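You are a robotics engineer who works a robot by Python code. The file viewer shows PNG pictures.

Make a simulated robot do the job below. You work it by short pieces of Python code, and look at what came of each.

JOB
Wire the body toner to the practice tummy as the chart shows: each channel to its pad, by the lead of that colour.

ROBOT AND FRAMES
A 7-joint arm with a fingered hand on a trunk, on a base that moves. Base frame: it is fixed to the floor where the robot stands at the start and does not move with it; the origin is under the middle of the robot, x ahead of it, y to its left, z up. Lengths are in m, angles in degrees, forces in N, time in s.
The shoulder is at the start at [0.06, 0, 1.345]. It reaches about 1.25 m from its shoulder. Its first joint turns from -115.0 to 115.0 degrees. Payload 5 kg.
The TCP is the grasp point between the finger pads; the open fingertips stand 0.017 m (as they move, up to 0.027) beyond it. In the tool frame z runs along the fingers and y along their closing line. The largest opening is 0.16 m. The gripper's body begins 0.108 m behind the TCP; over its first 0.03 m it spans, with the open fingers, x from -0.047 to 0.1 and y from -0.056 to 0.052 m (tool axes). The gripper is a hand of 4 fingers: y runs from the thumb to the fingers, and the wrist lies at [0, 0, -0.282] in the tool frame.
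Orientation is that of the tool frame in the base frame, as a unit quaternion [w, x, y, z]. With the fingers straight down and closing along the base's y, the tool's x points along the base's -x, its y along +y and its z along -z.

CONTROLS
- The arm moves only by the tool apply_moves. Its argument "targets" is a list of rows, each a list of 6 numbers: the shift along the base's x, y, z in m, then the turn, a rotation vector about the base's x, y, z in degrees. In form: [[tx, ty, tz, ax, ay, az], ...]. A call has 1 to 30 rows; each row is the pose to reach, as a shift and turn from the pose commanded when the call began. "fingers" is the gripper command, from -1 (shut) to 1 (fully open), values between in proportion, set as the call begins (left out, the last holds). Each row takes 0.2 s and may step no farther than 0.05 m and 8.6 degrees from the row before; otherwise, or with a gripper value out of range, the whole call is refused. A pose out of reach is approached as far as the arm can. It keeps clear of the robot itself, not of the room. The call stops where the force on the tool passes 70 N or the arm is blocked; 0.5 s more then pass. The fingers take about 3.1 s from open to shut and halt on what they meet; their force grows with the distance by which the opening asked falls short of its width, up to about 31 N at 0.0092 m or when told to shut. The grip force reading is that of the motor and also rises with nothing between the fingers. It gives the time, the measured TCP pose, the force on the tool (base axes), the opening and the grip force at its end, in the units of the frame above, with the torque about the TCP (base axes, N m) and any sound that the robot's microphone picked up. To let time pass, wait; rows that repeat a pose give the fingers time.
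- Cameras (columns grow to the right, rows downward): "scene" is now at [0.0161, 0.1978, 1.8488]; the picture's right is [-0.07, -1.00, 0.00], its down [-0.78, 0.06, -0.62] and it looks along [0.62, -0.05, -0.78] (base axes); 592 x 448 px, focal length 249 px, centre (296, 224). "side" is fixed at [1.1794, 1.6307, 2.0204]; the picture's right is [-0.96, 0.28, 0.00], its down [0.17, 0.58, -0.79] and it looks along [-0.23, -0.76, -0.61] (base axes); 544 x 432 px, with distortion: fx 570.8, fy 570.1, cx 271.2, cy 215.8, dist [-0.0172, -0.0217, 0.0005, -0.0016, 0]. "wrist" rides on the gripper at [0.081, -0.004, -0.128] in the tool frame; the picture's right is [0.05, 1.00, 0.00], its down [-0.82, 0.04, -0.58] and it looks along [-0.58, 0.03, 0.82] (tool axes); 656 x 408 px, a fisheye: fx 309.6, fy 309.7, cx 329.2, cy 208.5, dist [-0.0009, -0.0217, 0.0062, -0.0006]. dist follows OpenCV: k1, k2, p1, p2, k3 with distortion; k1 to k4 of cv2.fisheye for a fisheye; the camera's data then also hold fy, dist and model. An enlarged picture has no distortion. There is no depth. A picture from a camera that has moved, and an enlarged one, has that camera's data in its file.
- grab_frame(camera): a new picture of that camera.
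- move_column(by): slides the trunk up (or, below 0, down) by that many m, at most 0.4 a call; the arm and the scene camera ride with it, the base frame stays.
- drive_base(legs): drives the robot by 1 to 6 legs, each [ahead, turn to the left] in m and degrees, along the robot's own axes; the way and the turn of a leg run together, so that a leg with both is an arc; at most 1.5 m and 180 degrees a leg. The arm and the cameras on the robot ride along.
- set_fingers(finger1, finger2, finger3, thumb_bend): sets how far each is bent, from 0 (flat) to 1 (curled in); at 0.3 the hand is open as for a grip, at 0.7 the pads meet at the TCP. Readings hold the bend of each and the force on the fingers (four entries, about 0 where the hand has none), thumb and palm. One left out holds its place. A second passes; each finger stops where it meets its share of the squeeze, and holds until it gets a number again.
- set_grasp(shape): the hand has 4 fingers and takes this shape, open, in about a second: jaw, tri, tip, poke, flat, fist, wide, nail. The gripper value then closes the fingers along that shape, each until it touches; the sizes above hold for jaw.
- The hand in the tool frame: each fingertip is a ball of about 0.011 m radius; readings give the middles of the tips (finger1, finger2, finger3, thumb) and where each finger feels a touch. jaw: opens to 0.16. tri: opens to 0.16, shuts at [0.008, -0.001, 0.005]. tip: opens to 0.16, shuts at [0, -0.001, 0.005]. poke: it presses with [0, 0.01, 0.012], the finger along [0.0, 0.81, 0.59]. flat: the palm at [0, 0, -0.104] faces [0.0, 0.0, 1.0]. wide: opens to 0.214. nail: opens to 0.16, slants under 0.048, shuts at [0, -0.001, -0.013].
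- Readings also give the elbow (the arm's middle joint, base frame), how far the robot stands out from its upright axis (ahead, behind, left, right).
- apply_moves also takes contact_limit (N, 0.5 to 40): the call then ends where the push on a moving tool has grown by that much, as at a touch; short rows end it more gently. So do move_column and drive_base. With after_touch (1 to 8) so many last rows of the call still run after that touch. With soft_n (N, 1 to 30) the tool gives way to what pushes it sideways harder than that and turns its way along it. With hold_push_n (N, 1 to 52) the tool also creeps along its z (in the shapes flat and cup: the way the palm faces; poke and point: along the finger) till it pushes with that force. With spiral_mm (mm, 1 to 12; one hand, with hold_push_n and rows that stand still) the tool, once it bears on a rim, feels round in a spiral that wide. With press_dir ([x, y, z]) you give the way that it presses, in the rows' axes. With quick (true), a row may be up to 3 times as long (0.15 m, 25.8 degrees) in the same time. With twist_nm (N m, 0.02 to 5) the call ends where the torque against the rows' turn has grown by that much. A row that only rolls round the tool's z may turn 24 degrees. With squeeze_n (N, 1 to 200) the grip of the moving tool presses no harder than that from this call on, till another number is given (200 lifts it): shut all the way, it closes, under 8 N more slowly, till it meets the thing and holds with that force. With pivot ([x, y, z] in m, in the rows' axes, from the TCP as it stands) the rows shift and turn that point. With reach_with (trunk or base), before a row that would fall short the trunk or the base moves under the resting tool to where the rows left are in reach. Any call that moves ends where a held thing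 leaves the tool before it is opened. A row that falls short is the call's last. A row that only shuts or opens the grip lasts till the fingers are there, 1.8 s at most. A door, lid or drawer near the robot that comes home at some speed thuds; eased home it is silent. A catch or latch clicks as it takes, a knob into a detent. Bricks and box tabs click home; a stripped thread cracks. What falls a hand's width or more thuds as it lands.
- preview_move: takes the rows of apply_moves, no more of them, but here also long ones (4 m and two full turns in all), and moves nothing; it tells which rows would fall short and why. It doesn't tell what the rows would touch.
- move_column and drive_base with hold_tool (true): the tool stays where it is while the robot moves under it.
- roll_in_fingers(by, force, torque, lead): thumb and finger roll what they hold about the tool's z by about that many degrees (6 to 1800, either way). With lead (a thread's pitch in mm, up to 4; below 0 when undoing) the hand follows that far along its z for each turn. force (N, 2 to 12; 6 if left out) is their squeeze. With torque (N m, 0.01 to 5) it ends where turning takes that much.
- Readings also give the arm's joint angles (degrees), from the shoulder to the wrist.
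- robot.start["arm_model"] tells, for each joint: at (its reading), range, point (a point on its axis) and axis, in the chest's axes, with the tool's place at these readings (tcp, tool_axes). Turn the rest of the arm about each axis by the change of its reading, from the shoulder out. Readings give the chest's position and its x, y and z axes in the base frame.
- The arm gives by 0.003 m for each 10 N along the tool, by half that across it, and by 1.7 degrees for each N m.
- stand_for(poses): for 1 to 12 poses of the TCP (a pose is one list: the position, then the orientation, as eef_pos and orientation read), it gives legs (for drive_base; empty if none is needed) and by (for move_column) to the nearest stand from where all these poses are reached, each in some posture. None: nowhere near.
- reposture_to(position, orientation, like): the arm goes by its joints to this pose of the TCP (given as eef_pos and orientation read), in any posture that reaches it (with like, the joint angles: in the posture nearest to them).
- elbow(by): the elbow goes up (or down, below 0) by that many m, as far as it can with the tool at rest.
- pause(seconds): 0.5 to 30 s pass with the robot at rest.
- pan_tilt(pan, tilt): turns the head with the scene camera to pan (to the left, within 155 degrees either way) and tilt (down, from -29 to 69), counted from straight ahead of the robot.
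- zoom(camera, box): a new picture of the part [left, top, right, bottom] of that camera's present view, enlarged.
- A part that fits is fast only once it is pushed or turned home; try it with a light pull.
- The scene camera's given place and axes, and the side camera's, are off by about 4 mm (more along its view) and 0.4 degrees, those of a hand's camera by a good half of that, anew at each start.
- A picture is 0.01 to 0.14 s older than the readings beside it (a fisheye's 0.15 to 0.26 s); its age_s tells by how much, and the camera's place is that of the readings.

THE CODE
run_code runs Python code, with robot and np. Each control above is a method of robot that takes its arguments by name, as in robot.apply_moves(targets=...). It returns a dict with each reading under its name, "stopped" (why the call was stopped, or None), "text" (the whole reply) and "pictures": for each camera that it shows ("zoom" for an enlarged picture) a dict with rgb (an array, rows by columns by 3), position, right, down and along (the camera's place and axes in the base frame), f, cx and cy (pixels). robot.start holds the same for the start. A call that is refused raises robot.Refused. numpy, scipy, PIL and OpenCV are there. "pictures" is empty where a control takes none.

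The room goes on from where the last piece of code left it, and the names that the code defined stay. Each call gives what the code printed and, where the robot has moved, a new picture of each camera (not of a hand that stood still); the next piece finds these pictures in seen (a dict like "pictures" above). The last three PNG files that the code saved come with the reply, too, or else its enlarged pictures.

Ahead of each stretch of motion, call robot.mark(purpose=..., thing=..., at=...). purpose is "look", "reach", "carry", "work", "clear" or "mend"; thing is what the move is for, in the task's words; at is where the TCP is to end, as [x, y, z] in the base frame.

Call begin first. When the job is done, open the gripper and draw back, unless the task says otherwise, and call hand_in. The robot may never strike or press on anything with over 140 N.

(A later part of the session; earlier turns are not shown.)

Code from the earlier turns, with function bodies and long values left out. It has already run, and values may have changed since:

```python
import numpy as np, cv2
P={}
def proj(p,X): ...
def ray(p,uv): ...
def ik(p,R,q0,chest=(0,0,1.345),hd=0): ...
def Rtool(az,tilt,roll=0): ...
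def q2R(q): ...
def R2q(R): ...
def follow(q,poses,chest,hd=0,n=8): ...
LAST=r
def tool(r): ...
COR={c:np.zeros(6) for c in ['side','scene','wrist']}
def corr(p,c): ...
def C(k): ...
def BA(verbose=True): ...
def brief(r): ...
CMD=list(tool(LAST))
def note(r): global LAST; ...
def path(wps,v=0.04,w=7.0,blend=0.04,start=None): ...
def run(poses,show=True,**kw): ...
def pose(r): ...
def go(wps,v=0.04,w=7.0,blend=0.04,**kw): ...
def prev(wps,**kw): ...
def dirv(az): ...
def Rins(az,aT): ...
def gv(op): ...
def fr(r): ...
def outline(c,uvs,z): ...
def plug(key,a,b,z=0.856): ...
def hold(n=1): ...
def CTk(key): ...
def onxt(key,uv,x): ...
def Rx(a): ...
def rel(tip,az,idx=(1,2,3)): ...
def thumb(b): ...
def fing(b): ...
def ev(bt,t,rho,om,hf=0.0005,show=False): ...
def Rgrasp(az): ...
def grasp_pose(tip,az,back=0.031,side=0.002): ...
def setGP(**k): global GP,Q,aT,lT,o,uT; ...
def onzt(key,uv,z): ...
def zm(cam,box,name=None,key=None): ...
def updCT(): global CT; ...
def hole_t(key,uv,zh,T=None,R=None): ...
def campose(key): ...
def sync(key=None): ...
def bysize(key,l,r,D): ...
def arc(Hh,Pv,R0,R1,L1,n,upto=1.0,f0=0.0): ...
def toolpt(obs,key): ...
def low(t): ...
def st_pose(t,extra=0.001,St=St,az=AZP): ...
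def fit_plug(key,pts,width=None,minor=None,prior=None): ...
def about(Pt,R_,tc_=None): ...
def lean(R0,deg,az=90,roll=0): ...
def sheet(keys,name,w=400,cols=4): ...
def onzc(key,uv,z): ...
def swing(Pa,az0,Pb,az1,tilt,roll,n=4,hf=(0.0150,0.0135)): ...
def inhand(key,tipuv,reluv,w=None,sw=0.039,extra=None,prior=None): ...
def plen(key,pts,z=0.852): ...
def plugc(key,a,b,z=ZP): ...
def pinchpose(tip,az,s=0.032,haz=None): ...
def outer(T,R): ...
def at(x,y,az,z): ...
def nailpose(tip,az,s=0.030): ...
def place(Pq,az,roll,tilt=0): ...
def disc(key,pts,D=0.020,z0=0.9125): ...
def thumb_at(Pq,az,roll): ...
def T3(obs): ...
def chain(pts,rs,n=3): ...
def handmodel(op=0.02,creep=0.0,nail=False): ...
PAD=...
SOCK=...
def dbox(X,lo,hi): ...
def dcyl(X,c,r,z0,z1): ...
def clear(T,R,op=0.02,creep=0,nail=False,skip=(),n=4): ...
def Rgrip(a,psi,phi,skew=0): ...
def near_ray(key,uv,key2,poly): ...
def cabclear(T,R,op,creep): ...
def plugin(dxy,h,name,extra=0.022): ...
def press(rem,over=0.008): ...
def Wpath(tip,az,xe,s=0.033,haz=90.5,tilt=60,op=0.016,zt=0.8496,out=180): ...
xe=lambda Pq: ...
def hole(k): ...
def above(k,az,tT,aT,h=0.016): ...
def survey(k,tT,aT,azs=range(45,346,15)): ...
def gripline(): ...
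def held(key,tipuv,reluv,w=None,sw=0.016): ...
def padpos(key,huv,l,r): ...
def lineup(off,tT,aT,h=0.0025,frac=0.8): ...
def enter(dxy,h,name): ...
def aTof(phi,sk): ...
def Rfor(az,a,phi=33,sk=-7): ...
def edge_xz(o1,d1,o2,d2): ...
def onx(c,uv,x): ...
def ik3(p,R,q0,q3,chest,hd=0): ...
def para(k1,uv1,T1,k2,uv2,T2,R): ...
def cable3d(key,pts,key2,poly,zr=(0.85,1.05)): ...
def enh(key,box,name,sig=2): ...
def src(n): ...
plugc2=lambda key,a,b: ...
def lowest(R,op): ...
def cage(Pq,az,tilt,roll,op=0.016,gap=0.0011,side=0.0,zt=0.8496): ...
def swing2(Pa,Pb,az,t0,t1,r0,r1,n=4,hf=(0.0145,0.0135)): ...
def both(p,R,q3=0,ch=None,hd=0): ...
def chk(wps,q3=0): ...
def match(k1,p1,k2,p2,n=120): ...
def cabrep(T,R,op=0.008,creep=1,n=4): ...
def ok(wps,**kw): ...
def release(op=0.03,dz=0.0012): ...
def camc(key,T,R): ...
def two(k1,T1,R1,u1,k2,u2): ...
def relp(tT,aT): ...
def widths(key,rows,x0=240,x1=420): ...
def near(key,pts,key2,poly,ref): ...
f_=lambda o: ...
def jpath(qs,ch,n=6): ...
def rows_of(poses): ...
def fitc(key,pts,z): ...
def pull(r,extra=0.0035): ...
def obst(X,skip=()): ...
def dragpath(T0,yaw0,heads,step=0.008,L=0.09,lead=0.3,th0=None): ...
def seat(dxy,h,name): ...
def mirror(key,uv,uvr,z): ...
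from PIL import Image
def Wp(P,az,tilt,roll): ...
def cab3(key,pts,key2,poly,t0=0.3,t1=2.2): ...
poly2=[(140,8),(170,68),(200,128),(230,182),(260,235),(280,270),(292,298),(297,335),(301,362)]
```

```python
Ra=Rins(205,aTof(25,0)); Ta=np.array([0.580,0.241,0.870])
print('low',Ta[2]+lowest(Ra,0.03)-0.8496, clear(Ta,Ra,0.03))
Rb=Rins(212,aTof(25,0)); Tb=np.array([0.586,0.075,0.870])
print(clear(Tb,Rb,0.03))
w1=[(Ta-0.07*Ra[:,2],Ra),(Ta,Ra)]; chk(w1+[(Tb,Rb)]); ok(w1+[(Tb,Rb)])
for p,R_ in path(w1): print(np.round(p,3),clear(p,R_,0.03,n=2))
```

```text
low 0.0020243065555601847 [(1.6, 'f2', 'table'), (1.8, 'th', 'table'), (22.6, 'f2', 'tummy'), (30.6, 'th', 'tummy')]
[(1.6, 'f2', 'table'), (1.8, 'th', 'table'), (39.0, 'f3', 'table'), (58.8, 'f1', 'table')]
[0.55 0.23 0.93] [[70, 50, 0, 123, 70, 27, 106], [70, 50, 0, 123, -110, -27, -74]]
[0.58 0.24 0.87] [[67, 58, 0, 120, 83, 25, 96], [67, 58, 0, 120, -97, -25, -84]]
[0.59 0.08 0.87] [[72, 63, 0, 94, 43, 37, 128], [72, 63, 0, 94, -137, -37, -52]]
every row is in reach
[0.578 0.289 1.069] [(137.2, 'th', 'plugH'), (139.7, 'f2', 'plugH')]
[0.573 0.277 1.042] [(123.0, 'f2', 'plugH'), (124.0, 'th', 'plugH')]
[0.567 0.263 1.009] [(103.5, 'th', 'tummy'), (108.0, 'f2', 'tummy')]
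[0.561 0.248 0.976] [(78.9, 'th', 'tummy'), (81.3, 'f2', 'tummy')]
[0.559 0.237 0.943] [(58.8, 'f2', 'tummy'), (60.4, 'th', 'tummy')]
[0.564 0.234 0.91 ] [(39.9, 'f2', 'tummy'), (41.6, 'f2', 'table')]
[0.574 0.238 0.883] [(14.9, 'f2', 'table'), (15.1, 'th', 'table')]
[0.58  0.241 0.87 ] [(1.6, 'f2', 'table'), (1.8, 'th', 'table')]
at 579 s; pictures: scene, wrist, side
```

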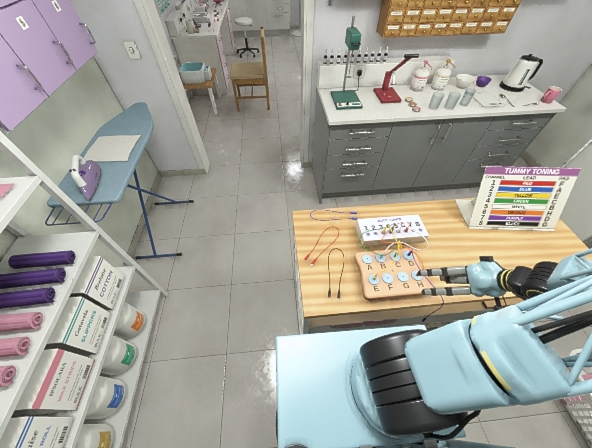

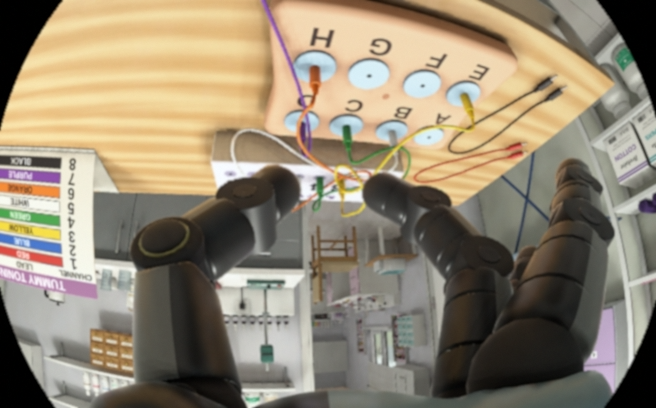

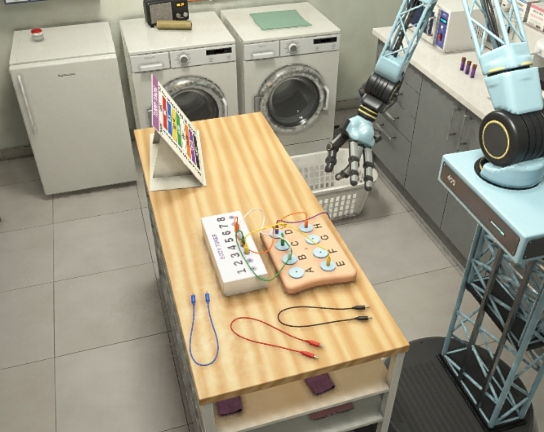

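```python
Ta=np.array([0.580,0.241,0.874])
robot.mark(purpose='reach',thing='purple lead',at=[float(x) for x in Ta])
r=go([(Ta-0.07*Ra[:,2],Ra),(Ta,Ra)],v=0.03)
zm('wrist',[230,40,430,240],'a.png','w1'); zm('side',[290,170,370,235],'b.png','sd2'); zm('scene',[400,270,470,330],'c.png','sc4')
```

```text
t 581.5 stop: None | pos [0.5814, 0.2395, 0.8748] F [-0.1, -0.2, 0.0]  Tq [-0.03, 0.02, 0.02]
   bend [0.02, 0.62, 0.01, 0.63] ff [0.0, 0.0, 0.1, 0.0, 0.0, 0.1] q [82.7, 59.2, 17.6, 120.3, 61.2, 11.1, 110.4]
   > joints allow a turn about the tool's z of: [80.0, -290.0]
at 581 s; pictures: scene, wrist, side, a.png, b.png, c.png
```

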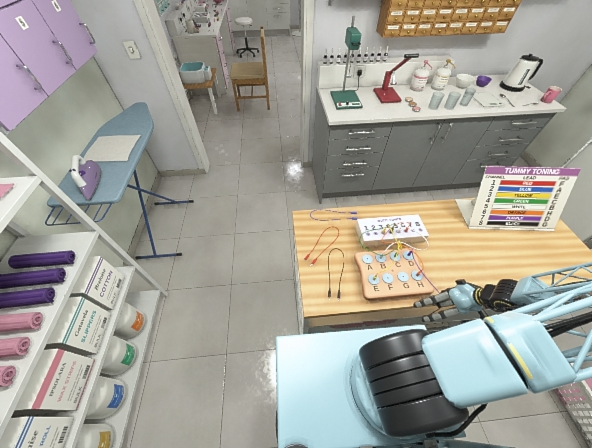

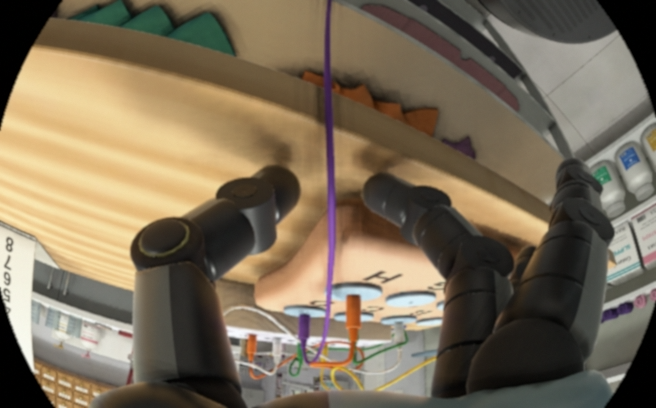

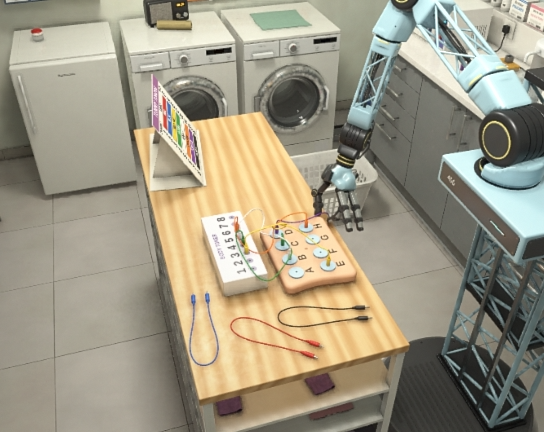

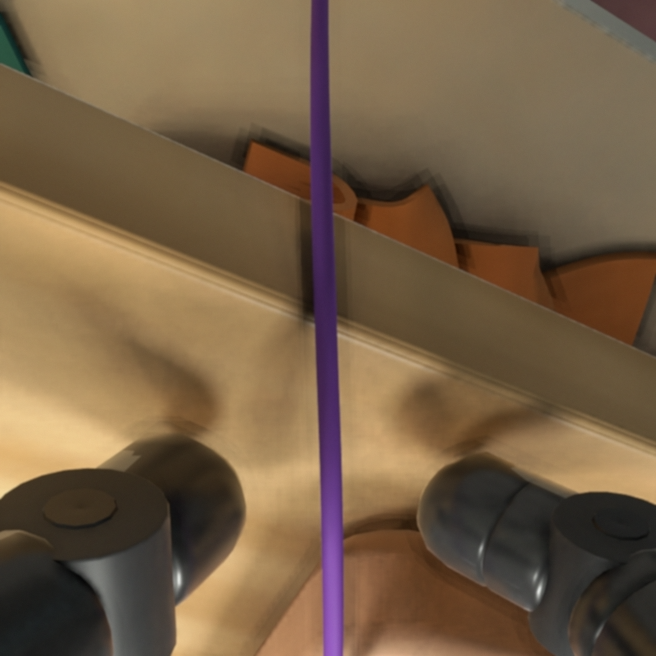

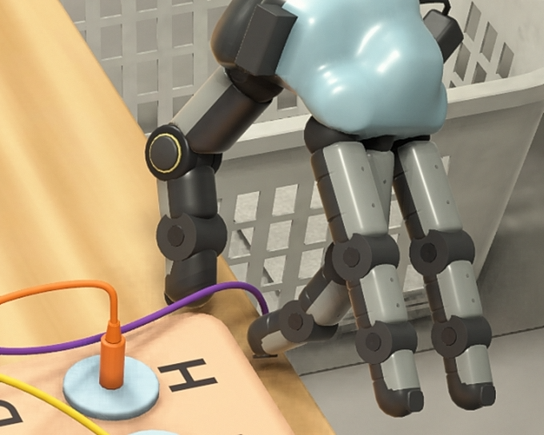

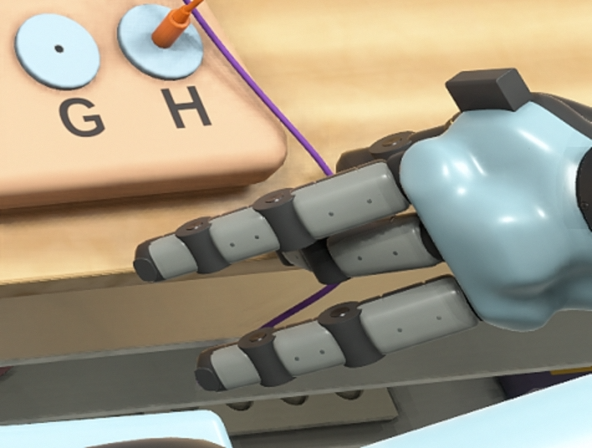

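```python
Tb=np.array([0.594,0.06,0.873])
robot.mark(purpose='work',thing='purple lead: draw it along the table edge to raise its hanging plug',at=[float(x) for x in Tb])
wps=[(np.array([0.591,0.222,0.8735]),Ra),(Tb,Rb)]
ps=path(wps,v=0.012,blend=0.01)
r=run(ps[:10],contact_limit=4)
zm('wrist',[230,40,430,240],'a.png','w1'); zm('side',[270,150,350,230],'b.png','sd2'); zm('scene',[410,270,480,340],'c.png','sc4'); print(len(ps))
```

```text
t 586.3 stop: None | pos [0.5941, 0.1353, 0.8725] F [-0.1, 0.7, 0.1]  Tq [-0.01, 0.0, -0.01]
   bend [0.02, 0.62, 0.01, 0.63] ff [0.0, 0.0, 0.0, 0.1, 0.0, 0.0] q [71.3, 60.4, 2.5, 104.5, 51.3, 29.4, 122.3]
   > joints allow a turn about the tool's z of: [60.0, -250.0]
17
at 587 s; pictures: scene, wrist, side, a.png, b.png, c.png
```

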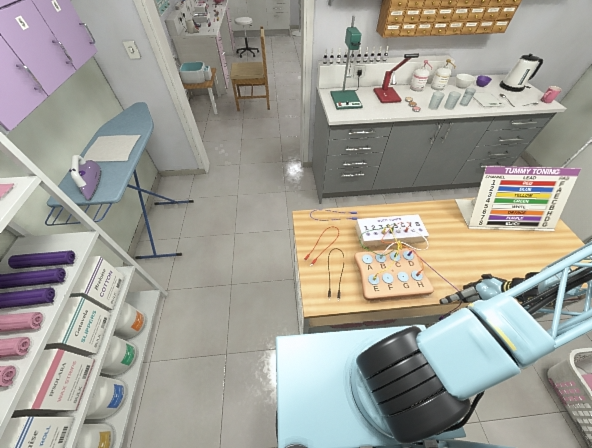

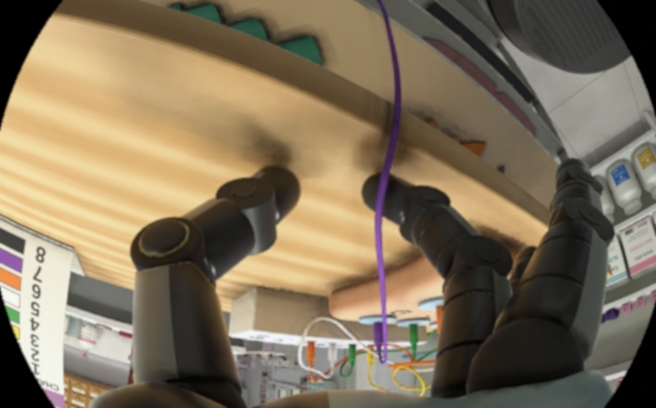

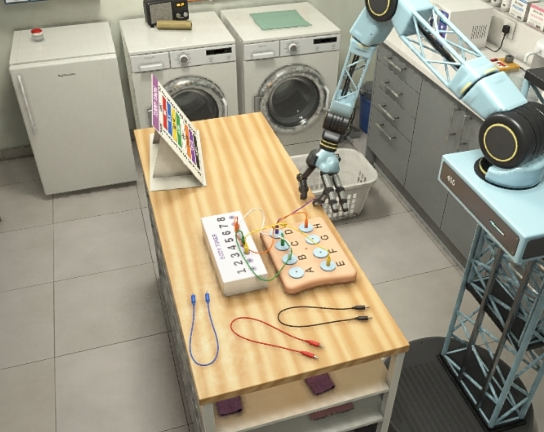

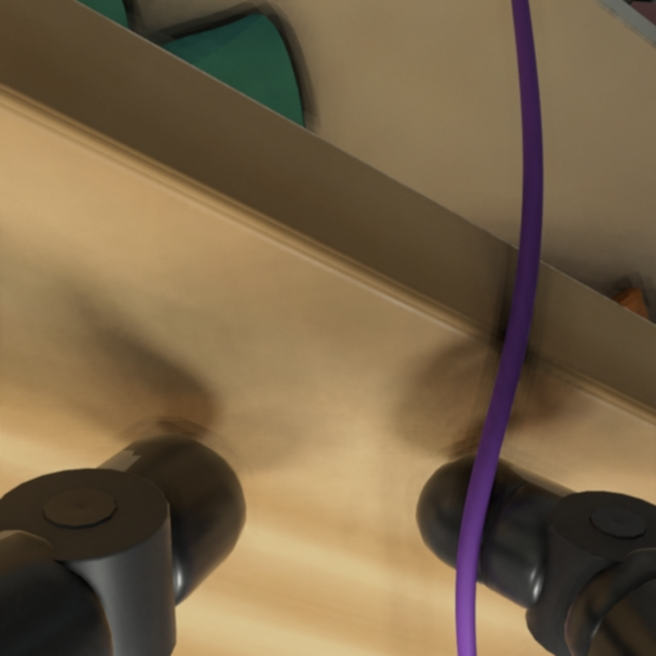

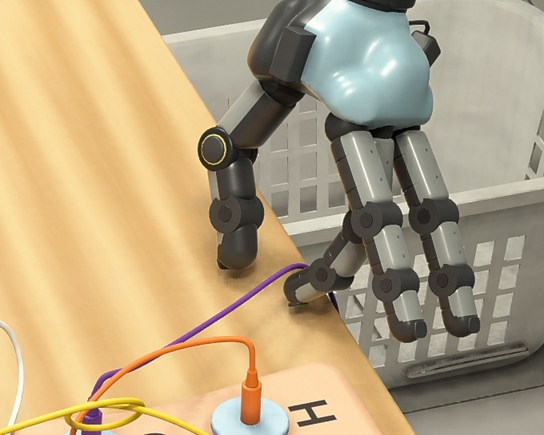

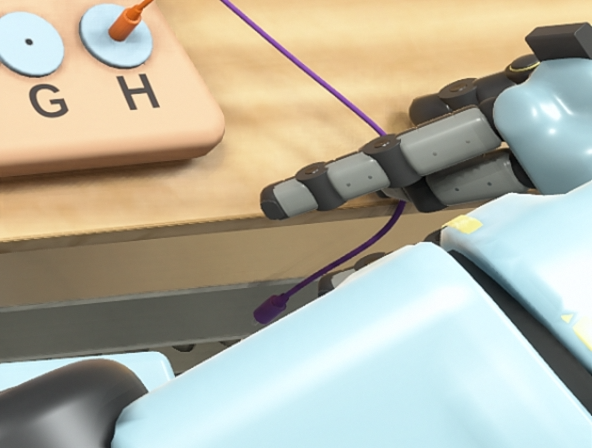

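```python
r=run(ps[10:])
zm('wrist',[260,0,460,200],'a.png','w1'); zm('side',[260,140,350,230],'b.png','sd2'); zm('scene',[410,270,480,340],'c.png','sc4')
```

```text
t 588.5 stop: None | pos [0.5963, 0.0601, 0.872] F [1.1, 1.0, -0.6]  Tq [0.01, -0.02, -0.05]
   bend [0.02, 0.63, 0.01, 0.63] ff [0.0, 0.0, 0.1, 0.0, 0.0, 0.1] q [69.4, 64.2, -2.4, 91.7, 44.6, 39.3, 128.3]
   > joints allow a turn about the tool's z of: [50.0, -260.0]
at 590 s; pictures: scene, wrist, side, a.png, b.png, c.png
```

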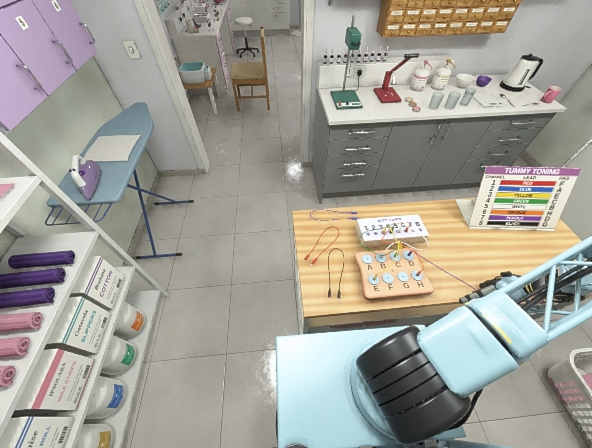

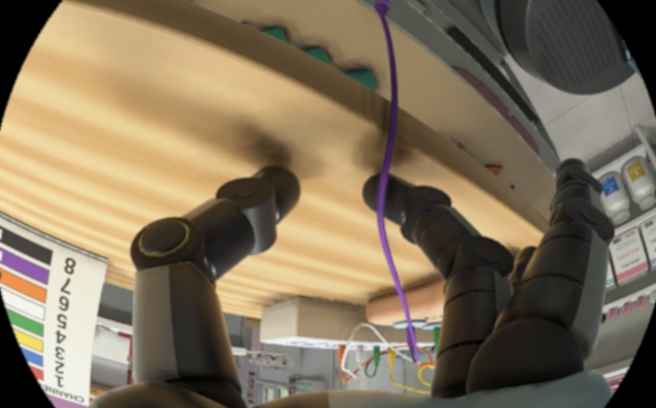

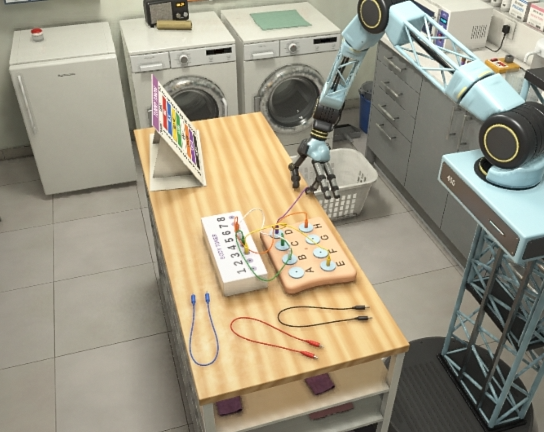

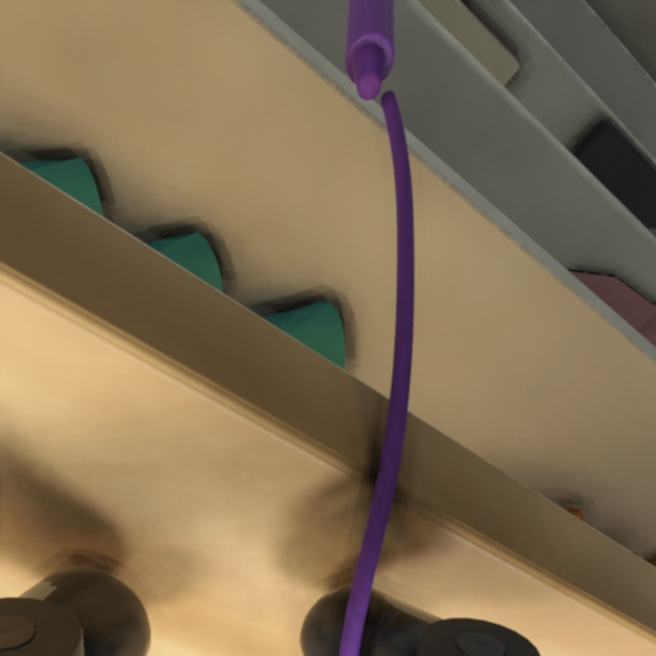

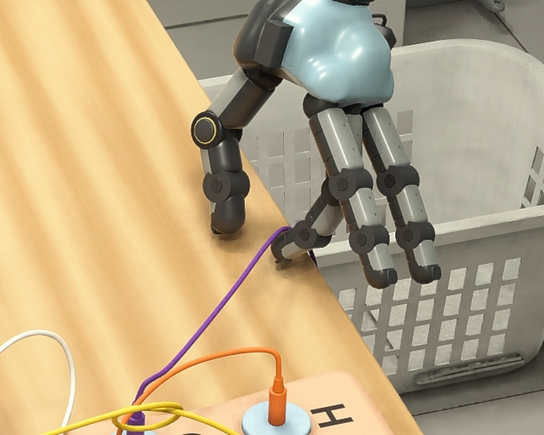

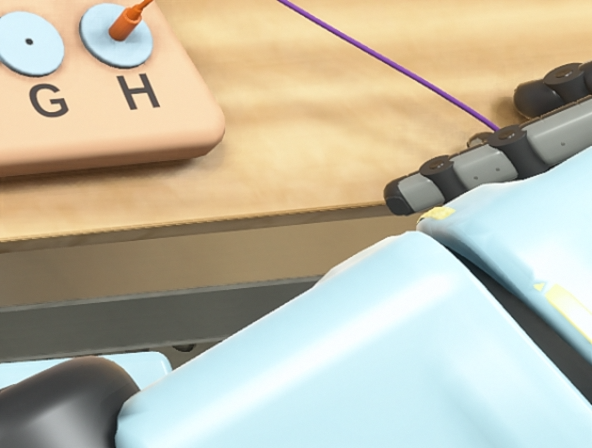

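```python
zm('wrist',[330,0,440,110],'a.png','w1'); import time; time.sleep(1); zm('wrist',[330,0,440,110],'b.png','w2'); print(P['w1'].keys())
```

```text
dict_keys(['position', 'right', 'down', 'along', 'f', 'cx', 'cy', 'age_s', 'rgb'])
at 592 s; pictures: a.png, b.png
```

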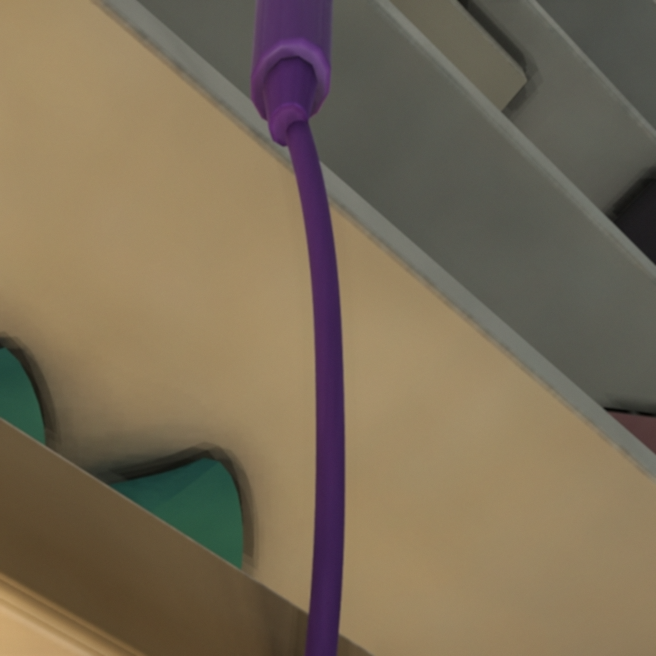

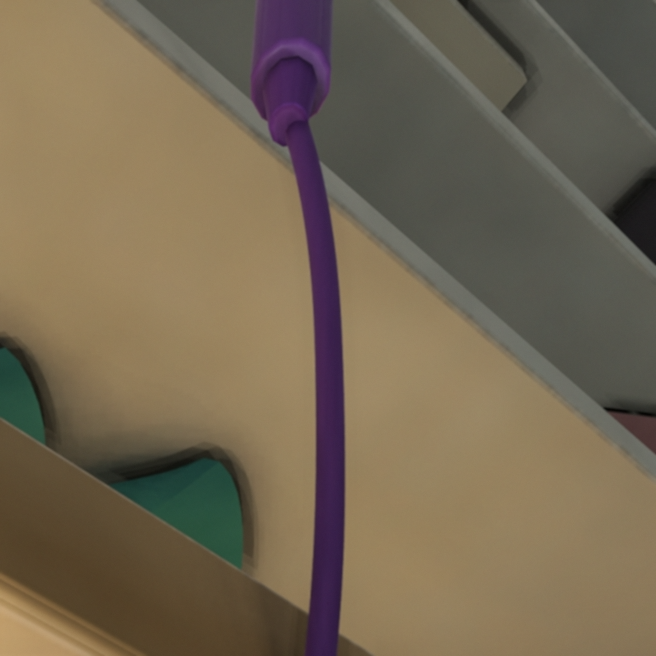

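```python
T,R=CMD[0].copy(),CMD[1].copy()
X=bysize('w2',(251,82),(331,82),0.0119); print('shoulder',T+R@X)
robot.mark(purpose='clear',thing='purple lead',at=[float(x) for x in T+0.012*R[:,1]+[0,0,0.004]])
r=run([(T+u*0.012*R[:,1]+[0,0,0.004*u],R) for u in (0.1,0.3,0.55,0.8,1.0)],fingers=gv(0.06))
zm('wrist',[260,0,460,200],'a.png','w1'); zm('side',[260,140,350,230],'b.png','sd2')
```

```text
shoulder [0.5433 0.0652 0.7305]
t 592.9 stop: None | pos [0.589, 0.07, 0.8758] F [0.4, 0.4, -1.0]  Tq [-0.01, -0.01, 0.01]
   bend [0.02, 0.55, 0.01, 0.55] ff [0.0, 0.0, 0.0, 0.0, 0.1, 0.0] q [70.0, 63.2, -2.0, 93.9, 45.1, 38.3, 127.1]
   > joints allow a turn about the tool's z of: [60.0, -250.0]
at 594 s; pictures: scene, wrist, side, a.png, b.png
```

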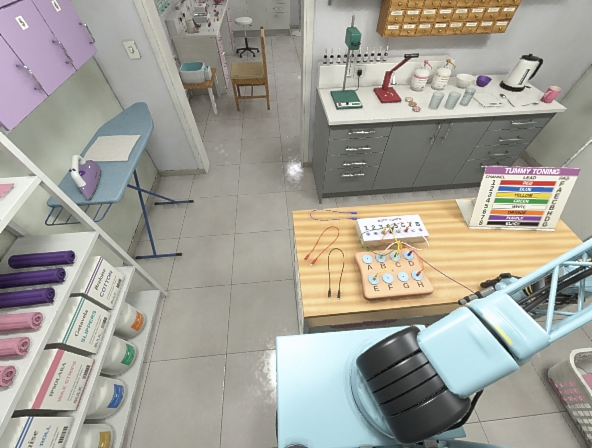

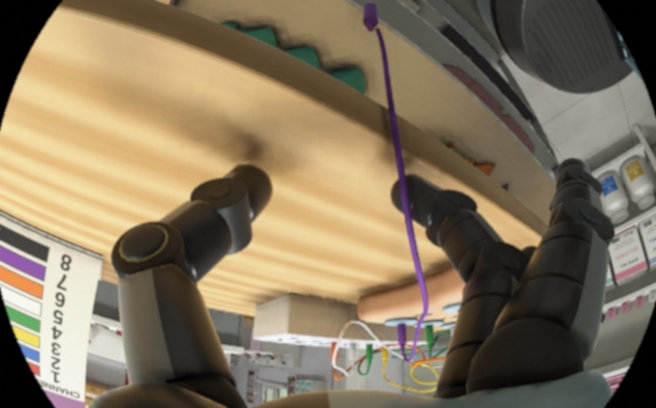

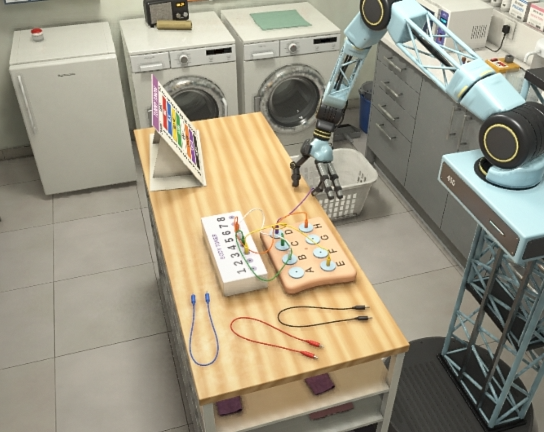

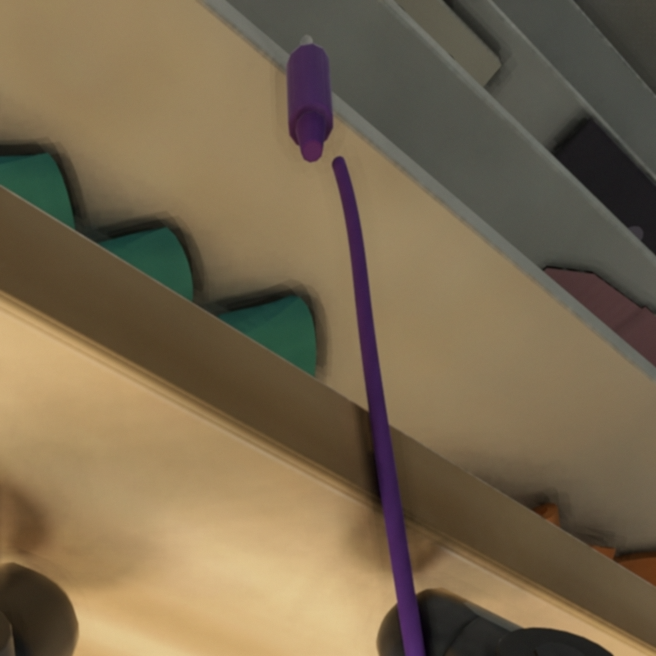

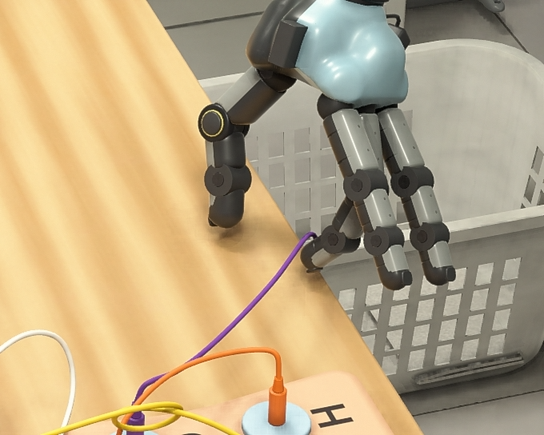

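```python
fr(LAST); T,R=CMD[0].copy(),CMD[1].copy(); print(T)
for op in (0.03,0.06,0.09,0.12,0.16): print(op,lowest(R,op))
```

```text
592.9 tip op 0.0599 bend [0.02, 0.55, 0.01, 0.55] tips [[0.0301, 0.1257, -0.0146], [0.0, 0.0405, 0.0056], [-0.0306, 0.1252, -0.0153], [0.0004, -0.0419, 0.0037]] ff [0.0, 0.0, 0.0, 0.0, 0.1, 0.0]
[0.5876 0.0702 0.877 ]
0.03 -0.0183756934444398
0.06 -0.0183756934444398
0.09 -0.0183756934444398
0.12 -0.0183756934444398
0.16 -0.018375693444439803
at 594 s; pictures: none, as the robot has not moved
```

```python
d=-0.060*R[:,1]
robot.mark(purpose='clear',thing='purple lead',at=[float(x) for x in T+d])
r=run([(T+u*d,R) for u in (0.14,0.30,0.46,0.60,0.74,0.86,0.95,1.0)],fingers=gv(0.14)); fr(r)
zm('wrist',[300,0,500,200],'a.png','w1'); zm('side',[260,140,350,230],'b.png','sd2')
```

```text
t 596.2 stop: None | pos [0.6208, 0.0204, 0.8754] F [-0.2, 0.5, -0.1]  Tq [0.02, 0.0, -0.02]
   bend [0.02, 0.35, 0.01, 0.35] ff [0.0, 0.0, 0.0, 0.0, 0.1, 0.0] q [67.2, 66.8, -4.6, 83.4, 43.4, 44.4, 133.0]
   > joints allow a turn about the tool's z of: [50.0, -300.0]
596.2 tip op 0.1409 bend [0.02, 0.35, 0.01, 0.35] tips [[0.0301, 0.1257, -0.0146], [-0.0009, 0.0809, 0.0058], [-0.0306, 0.1252, -0.0153], [-0.0004, -0.0836, 0.0044]] ff [0.0, 0.0, 0.0, 0.0, 0.1, 0.0]
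at 598 s; pictures: scene, wrist, side, a.png, b.png
```

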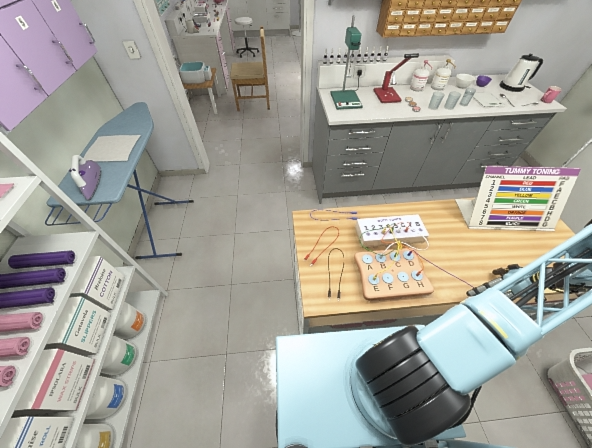

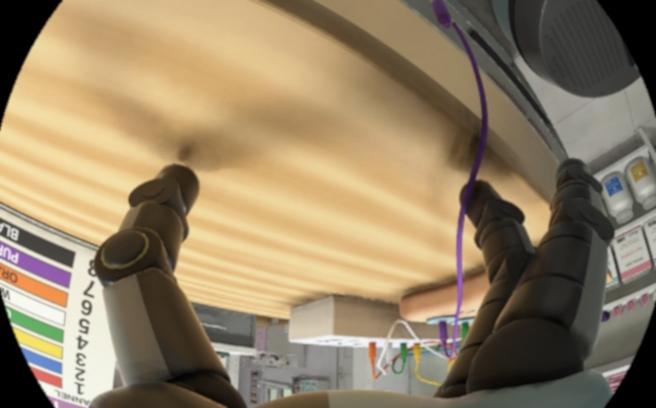

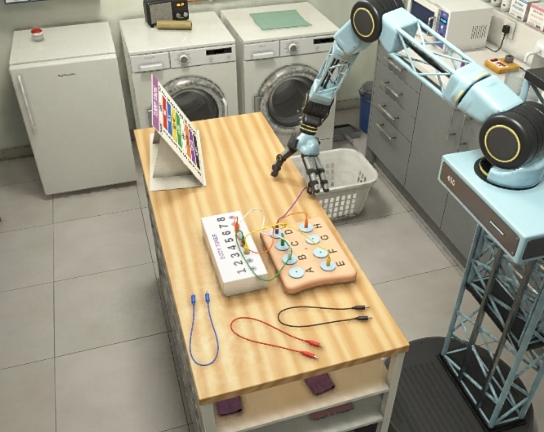

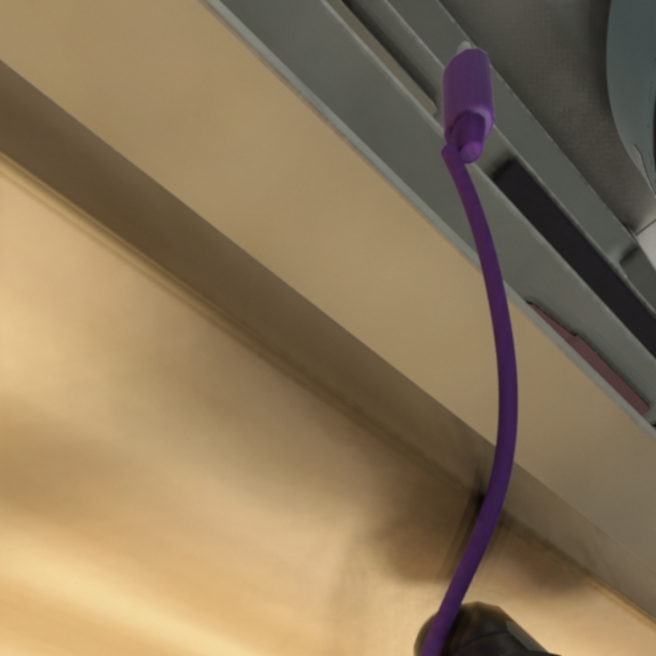

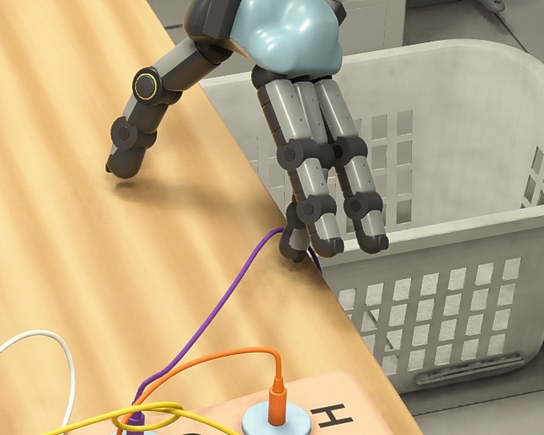

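```python
T,R=CMD[0].copy(),CMD[1].copy(); y=R[:,1]
wps=[(T+0.030*y,R),(T+0.045*y+[-0.005,0,0.06],R)]
robot.mark(purpose='clear',thing='purple lead',at=[float(x) for x in wps[-1][0]])
r=go(wps,v=0.015,blend=0.01)
zm('wrist',[260,0,460,200],'a.png','w1'); zm('side',[260,140,350,230],'b.png','sd2');  zm('scene',[410,270,480,340],'c.png','sc4')
```

```text
t 599.9 stop: None | pos [0.5917, 0.059, 0.937] F [0.5, 0.1, 0.1]  Tq [-0.03, 0.03, 0.01]
   bend [0.02, 0.35, 0.01, 0.35] ff [0.0, 0.0, 0.1, 0.1, 0.0, 0.0] q [68.1, 57.9, -4.7, 94.9, 44.2, 42.8, 129.9]
   > joints allow a turn about the tool's z of: [50.0, -250.0]
at 602 s; pictures: scene, wrist, side, a.png, b.png, c.png
```

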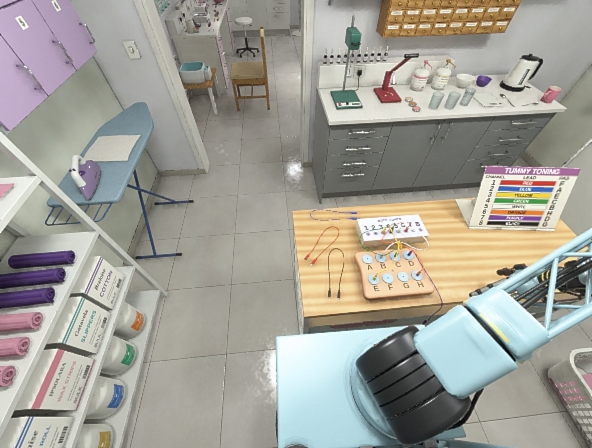

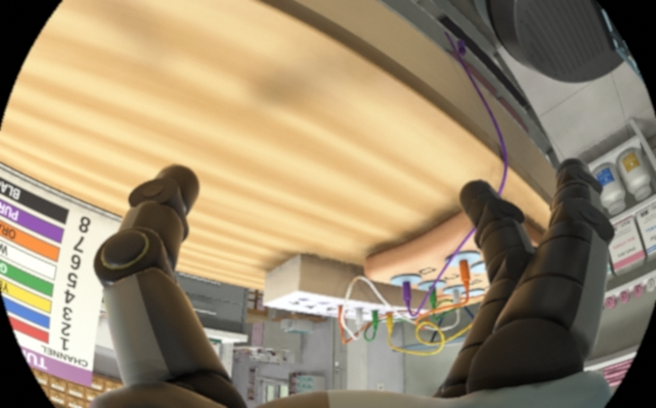

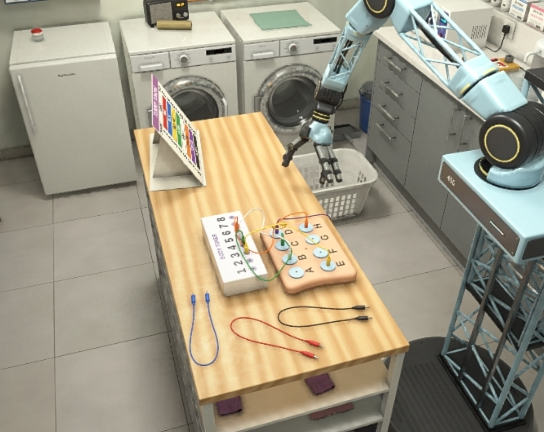

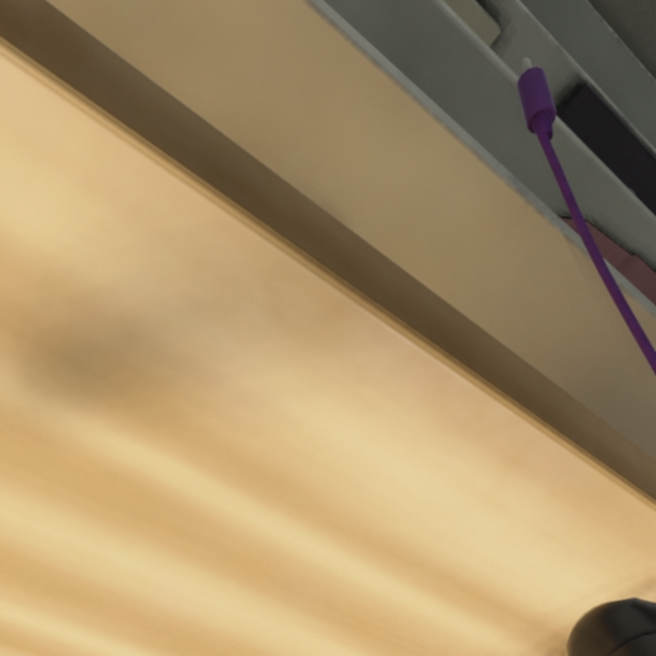

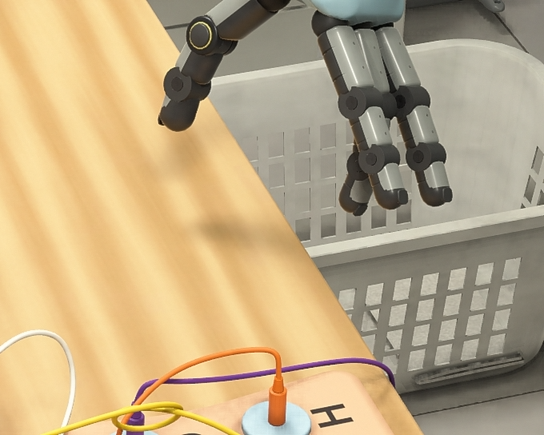

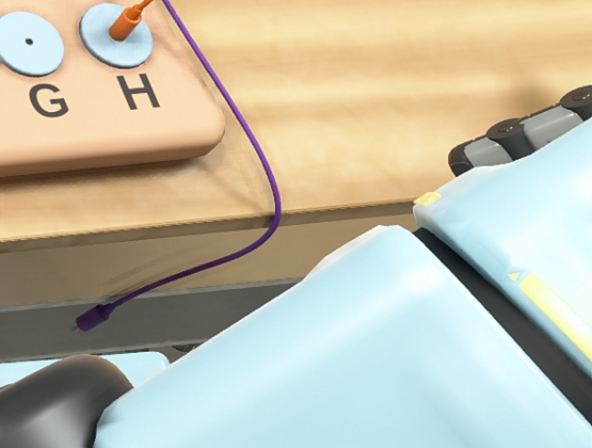

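```python
time.sleep(2)
zm('wrist',[420,10,520,110],'a.png','w1'); zm('side',[270,190,350,250],'b.png','sd2');  zm('scene',[410,285,455,330],'c.png','sc4')
```

```text
at 607 s; pictures: a.png, b.png, c.png
```

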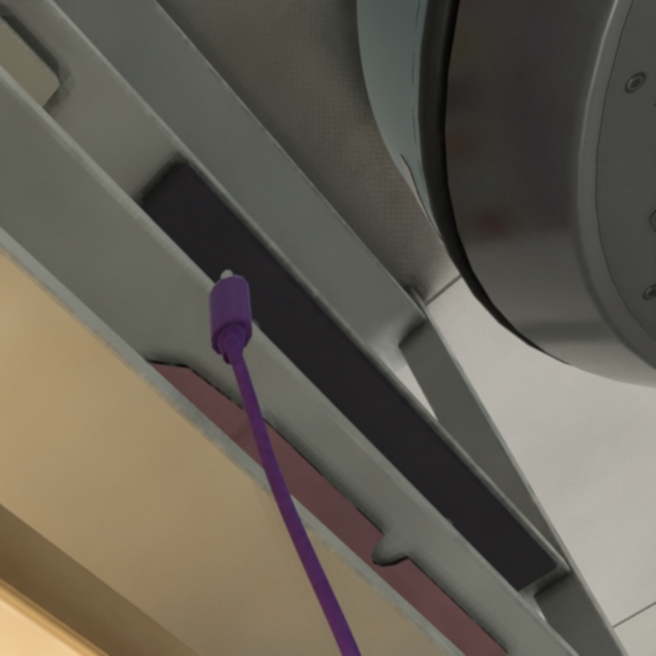

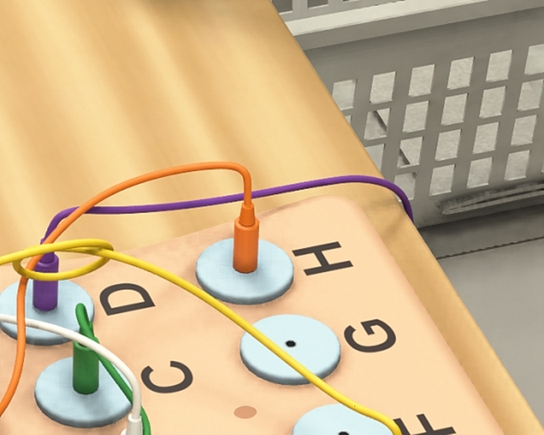

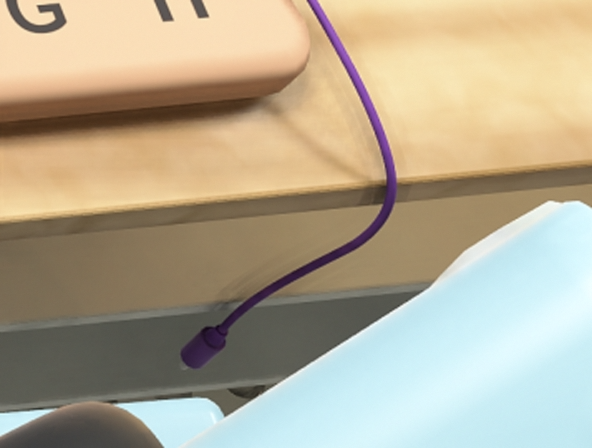

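```python
rel=T3([('w1',(234,345)),('sc4',(223,330))]); tip=T3([('w1',(226,272)),('sc4',(182,369))])
print(np.linalg.norm(rel-tip),(tip-rel)/np.linalg.norm(tip-rel))
cab3('sc4',[(330,25),(362,90),(385,145),(391,180),(385,210)],'sd2',[(80,212),(150,207),(230,198),(300,188),(350,180),(385,183),(403,197),(412,222)])
cab3('sc4',[(223,330),(250,303),(290,277),(330,257)],'w1',[(234,345),(250,400),(272,470),(300,540),(325,595),(350,654)])
time.sleep(1.0); zm('wrist',[420,10,520,110],'a.png','w2')
```

```text
[0.5519 0.2275 0.6725] [0.0047 0.0047]
[0.5474 0.2331 0.6327] [0.004 0.004]
0.04050575889069719 [-0.1123  0.1392 -0.9839]
(330, 25) [0.6161 0.2448 0.8837] e 0.3
(362, 90) [0.5895 0.241  0.879 ] e 0.4
(385, 145) [0.5704 0.2344 0.867 ] e 0.5
(391, 180) [0.5601 0.2308 0.8547] e 0.4
(385, 210) [0.5536 0.2282 0.8376] e 0.4
(223, 330) [0.5519 0.2368 0.6905] e 0.7
(250, 303) [0.5533 0.2377 0.7241] e 0.4
(290, 277) [0.5524 0.2356 0.7609] e 0.3
(330, 257) [0.5508 0.2314 0.7899] e 0.7
at 607 s; pictures: a.png
```

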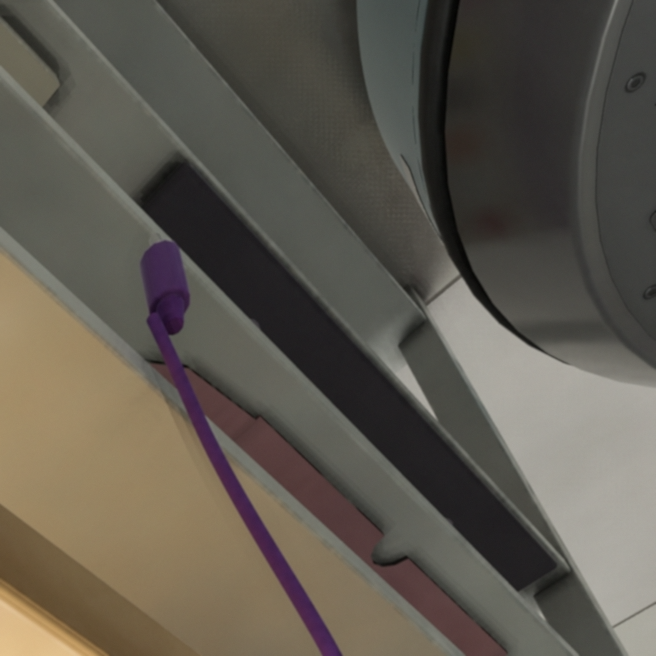

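```python
robot.pause(seconds=8)
zm('wrist',[430,30,500,100],'a.png','w1'); zm('scene',[410,295,445,330],'c.png','sc4'); time.sleep(0.3); zm('wrist',[430,30,500,100],'b.png','w2')
```

```text
at 615 s; pictures: scene, wrist, side, a.png, c.png, b.png
```

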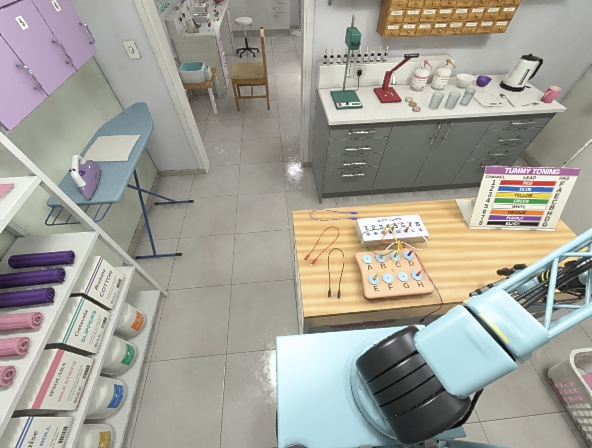

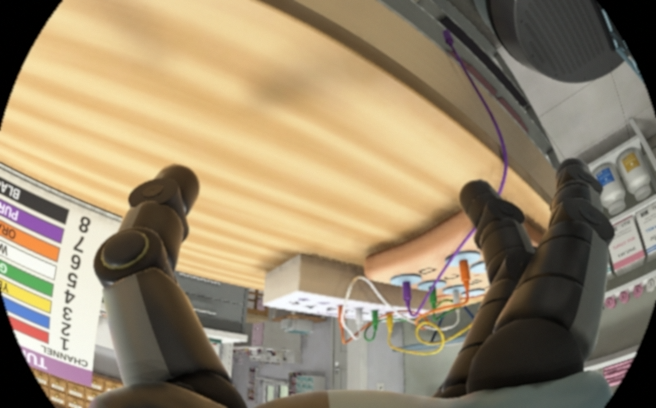

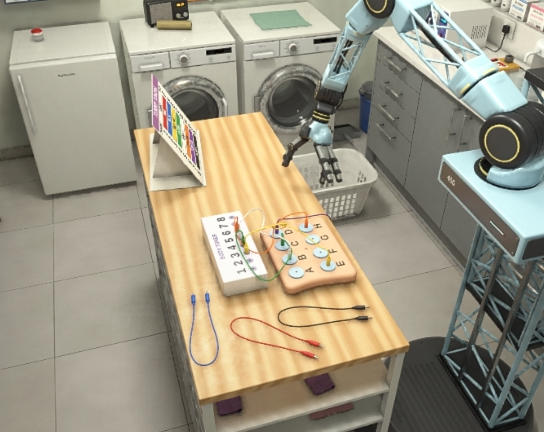

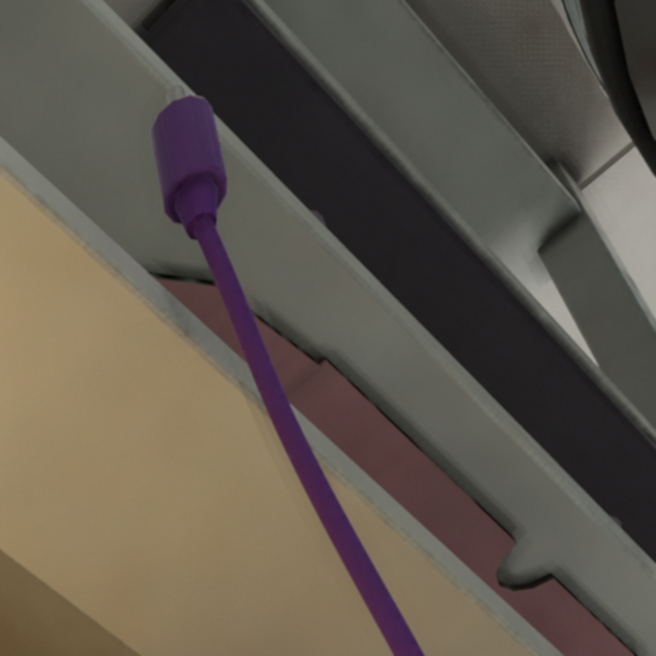

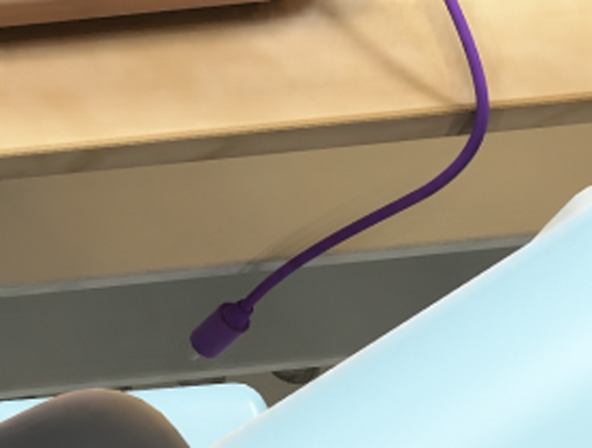

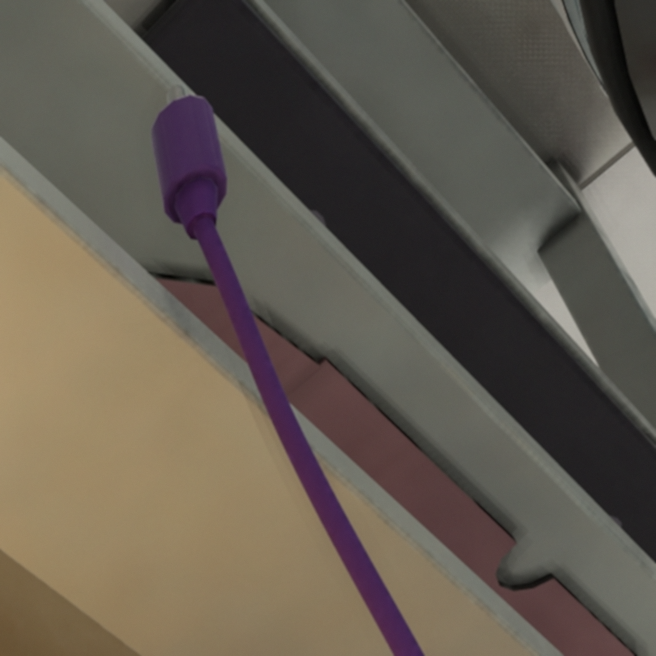

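```python
rel=T3([('w1',(202,225)),('sc4',(246,303))]); tip=T3([('w1',(175,90)),('sc4',(190,360))]); sh=T3([('w1',(195,199)),('sc4',(235,316))])
print(np.linalg.norm(rel-tip),(tip-rel)/np.linalg.norm(tip-rel))
T,R=CMD; print('by size',T+R@bysize('w1',(163,205),(228,192),0.0119))
# shelf edge: planes from the two cameras
def lineplane(key,a,b):
    o,d1=ray(C(key),a); _,d2=ray(C(key),b); n=np.cross(d1,d2); return o,n/np.linalg.norm(n)
def edge3(k1,a1,b1,k2,a2,b2,y):
    (o1,n1),(o2,n2)=lineplane(k1,a1,b1),lineplane(k2,a2,b2)
    return np.linalg.solve(np.array([n1,n2,[0,1,0.]]),[n1@o1,n2@o2,y])
print('top',edge3('w1',(0,170),(520,655),'sc4',(0,284),(520,235),0.23))
print('bot',edge3('w1',(0,138),(548,655),'sc4',(0,295),(520,246),0.23))
print(np.round(C('sc4')['position'],3),np.round(C('w1')['position'],3))
```

```text
[0.5594 0.2242 0.6507] [0.0015 0.0015]
[0.5552 0.2275 0.6004] [0.0004 0.0004]
[0.5585 0.2249 0.6407] [0.0008 0.0008]
0.05055270858268416 [-0.0825  0.0669 -0.9943]
by size [0.5575 0.2251 0.6393]
top [0.5615 0.23   0.702 ]
bot [0.5608 0.23   0.6911]
[0.236 0.854 1.857] [ 0.485 -0.016  1.018]
at 615 s; pictures: none, as the robot has not moved
```

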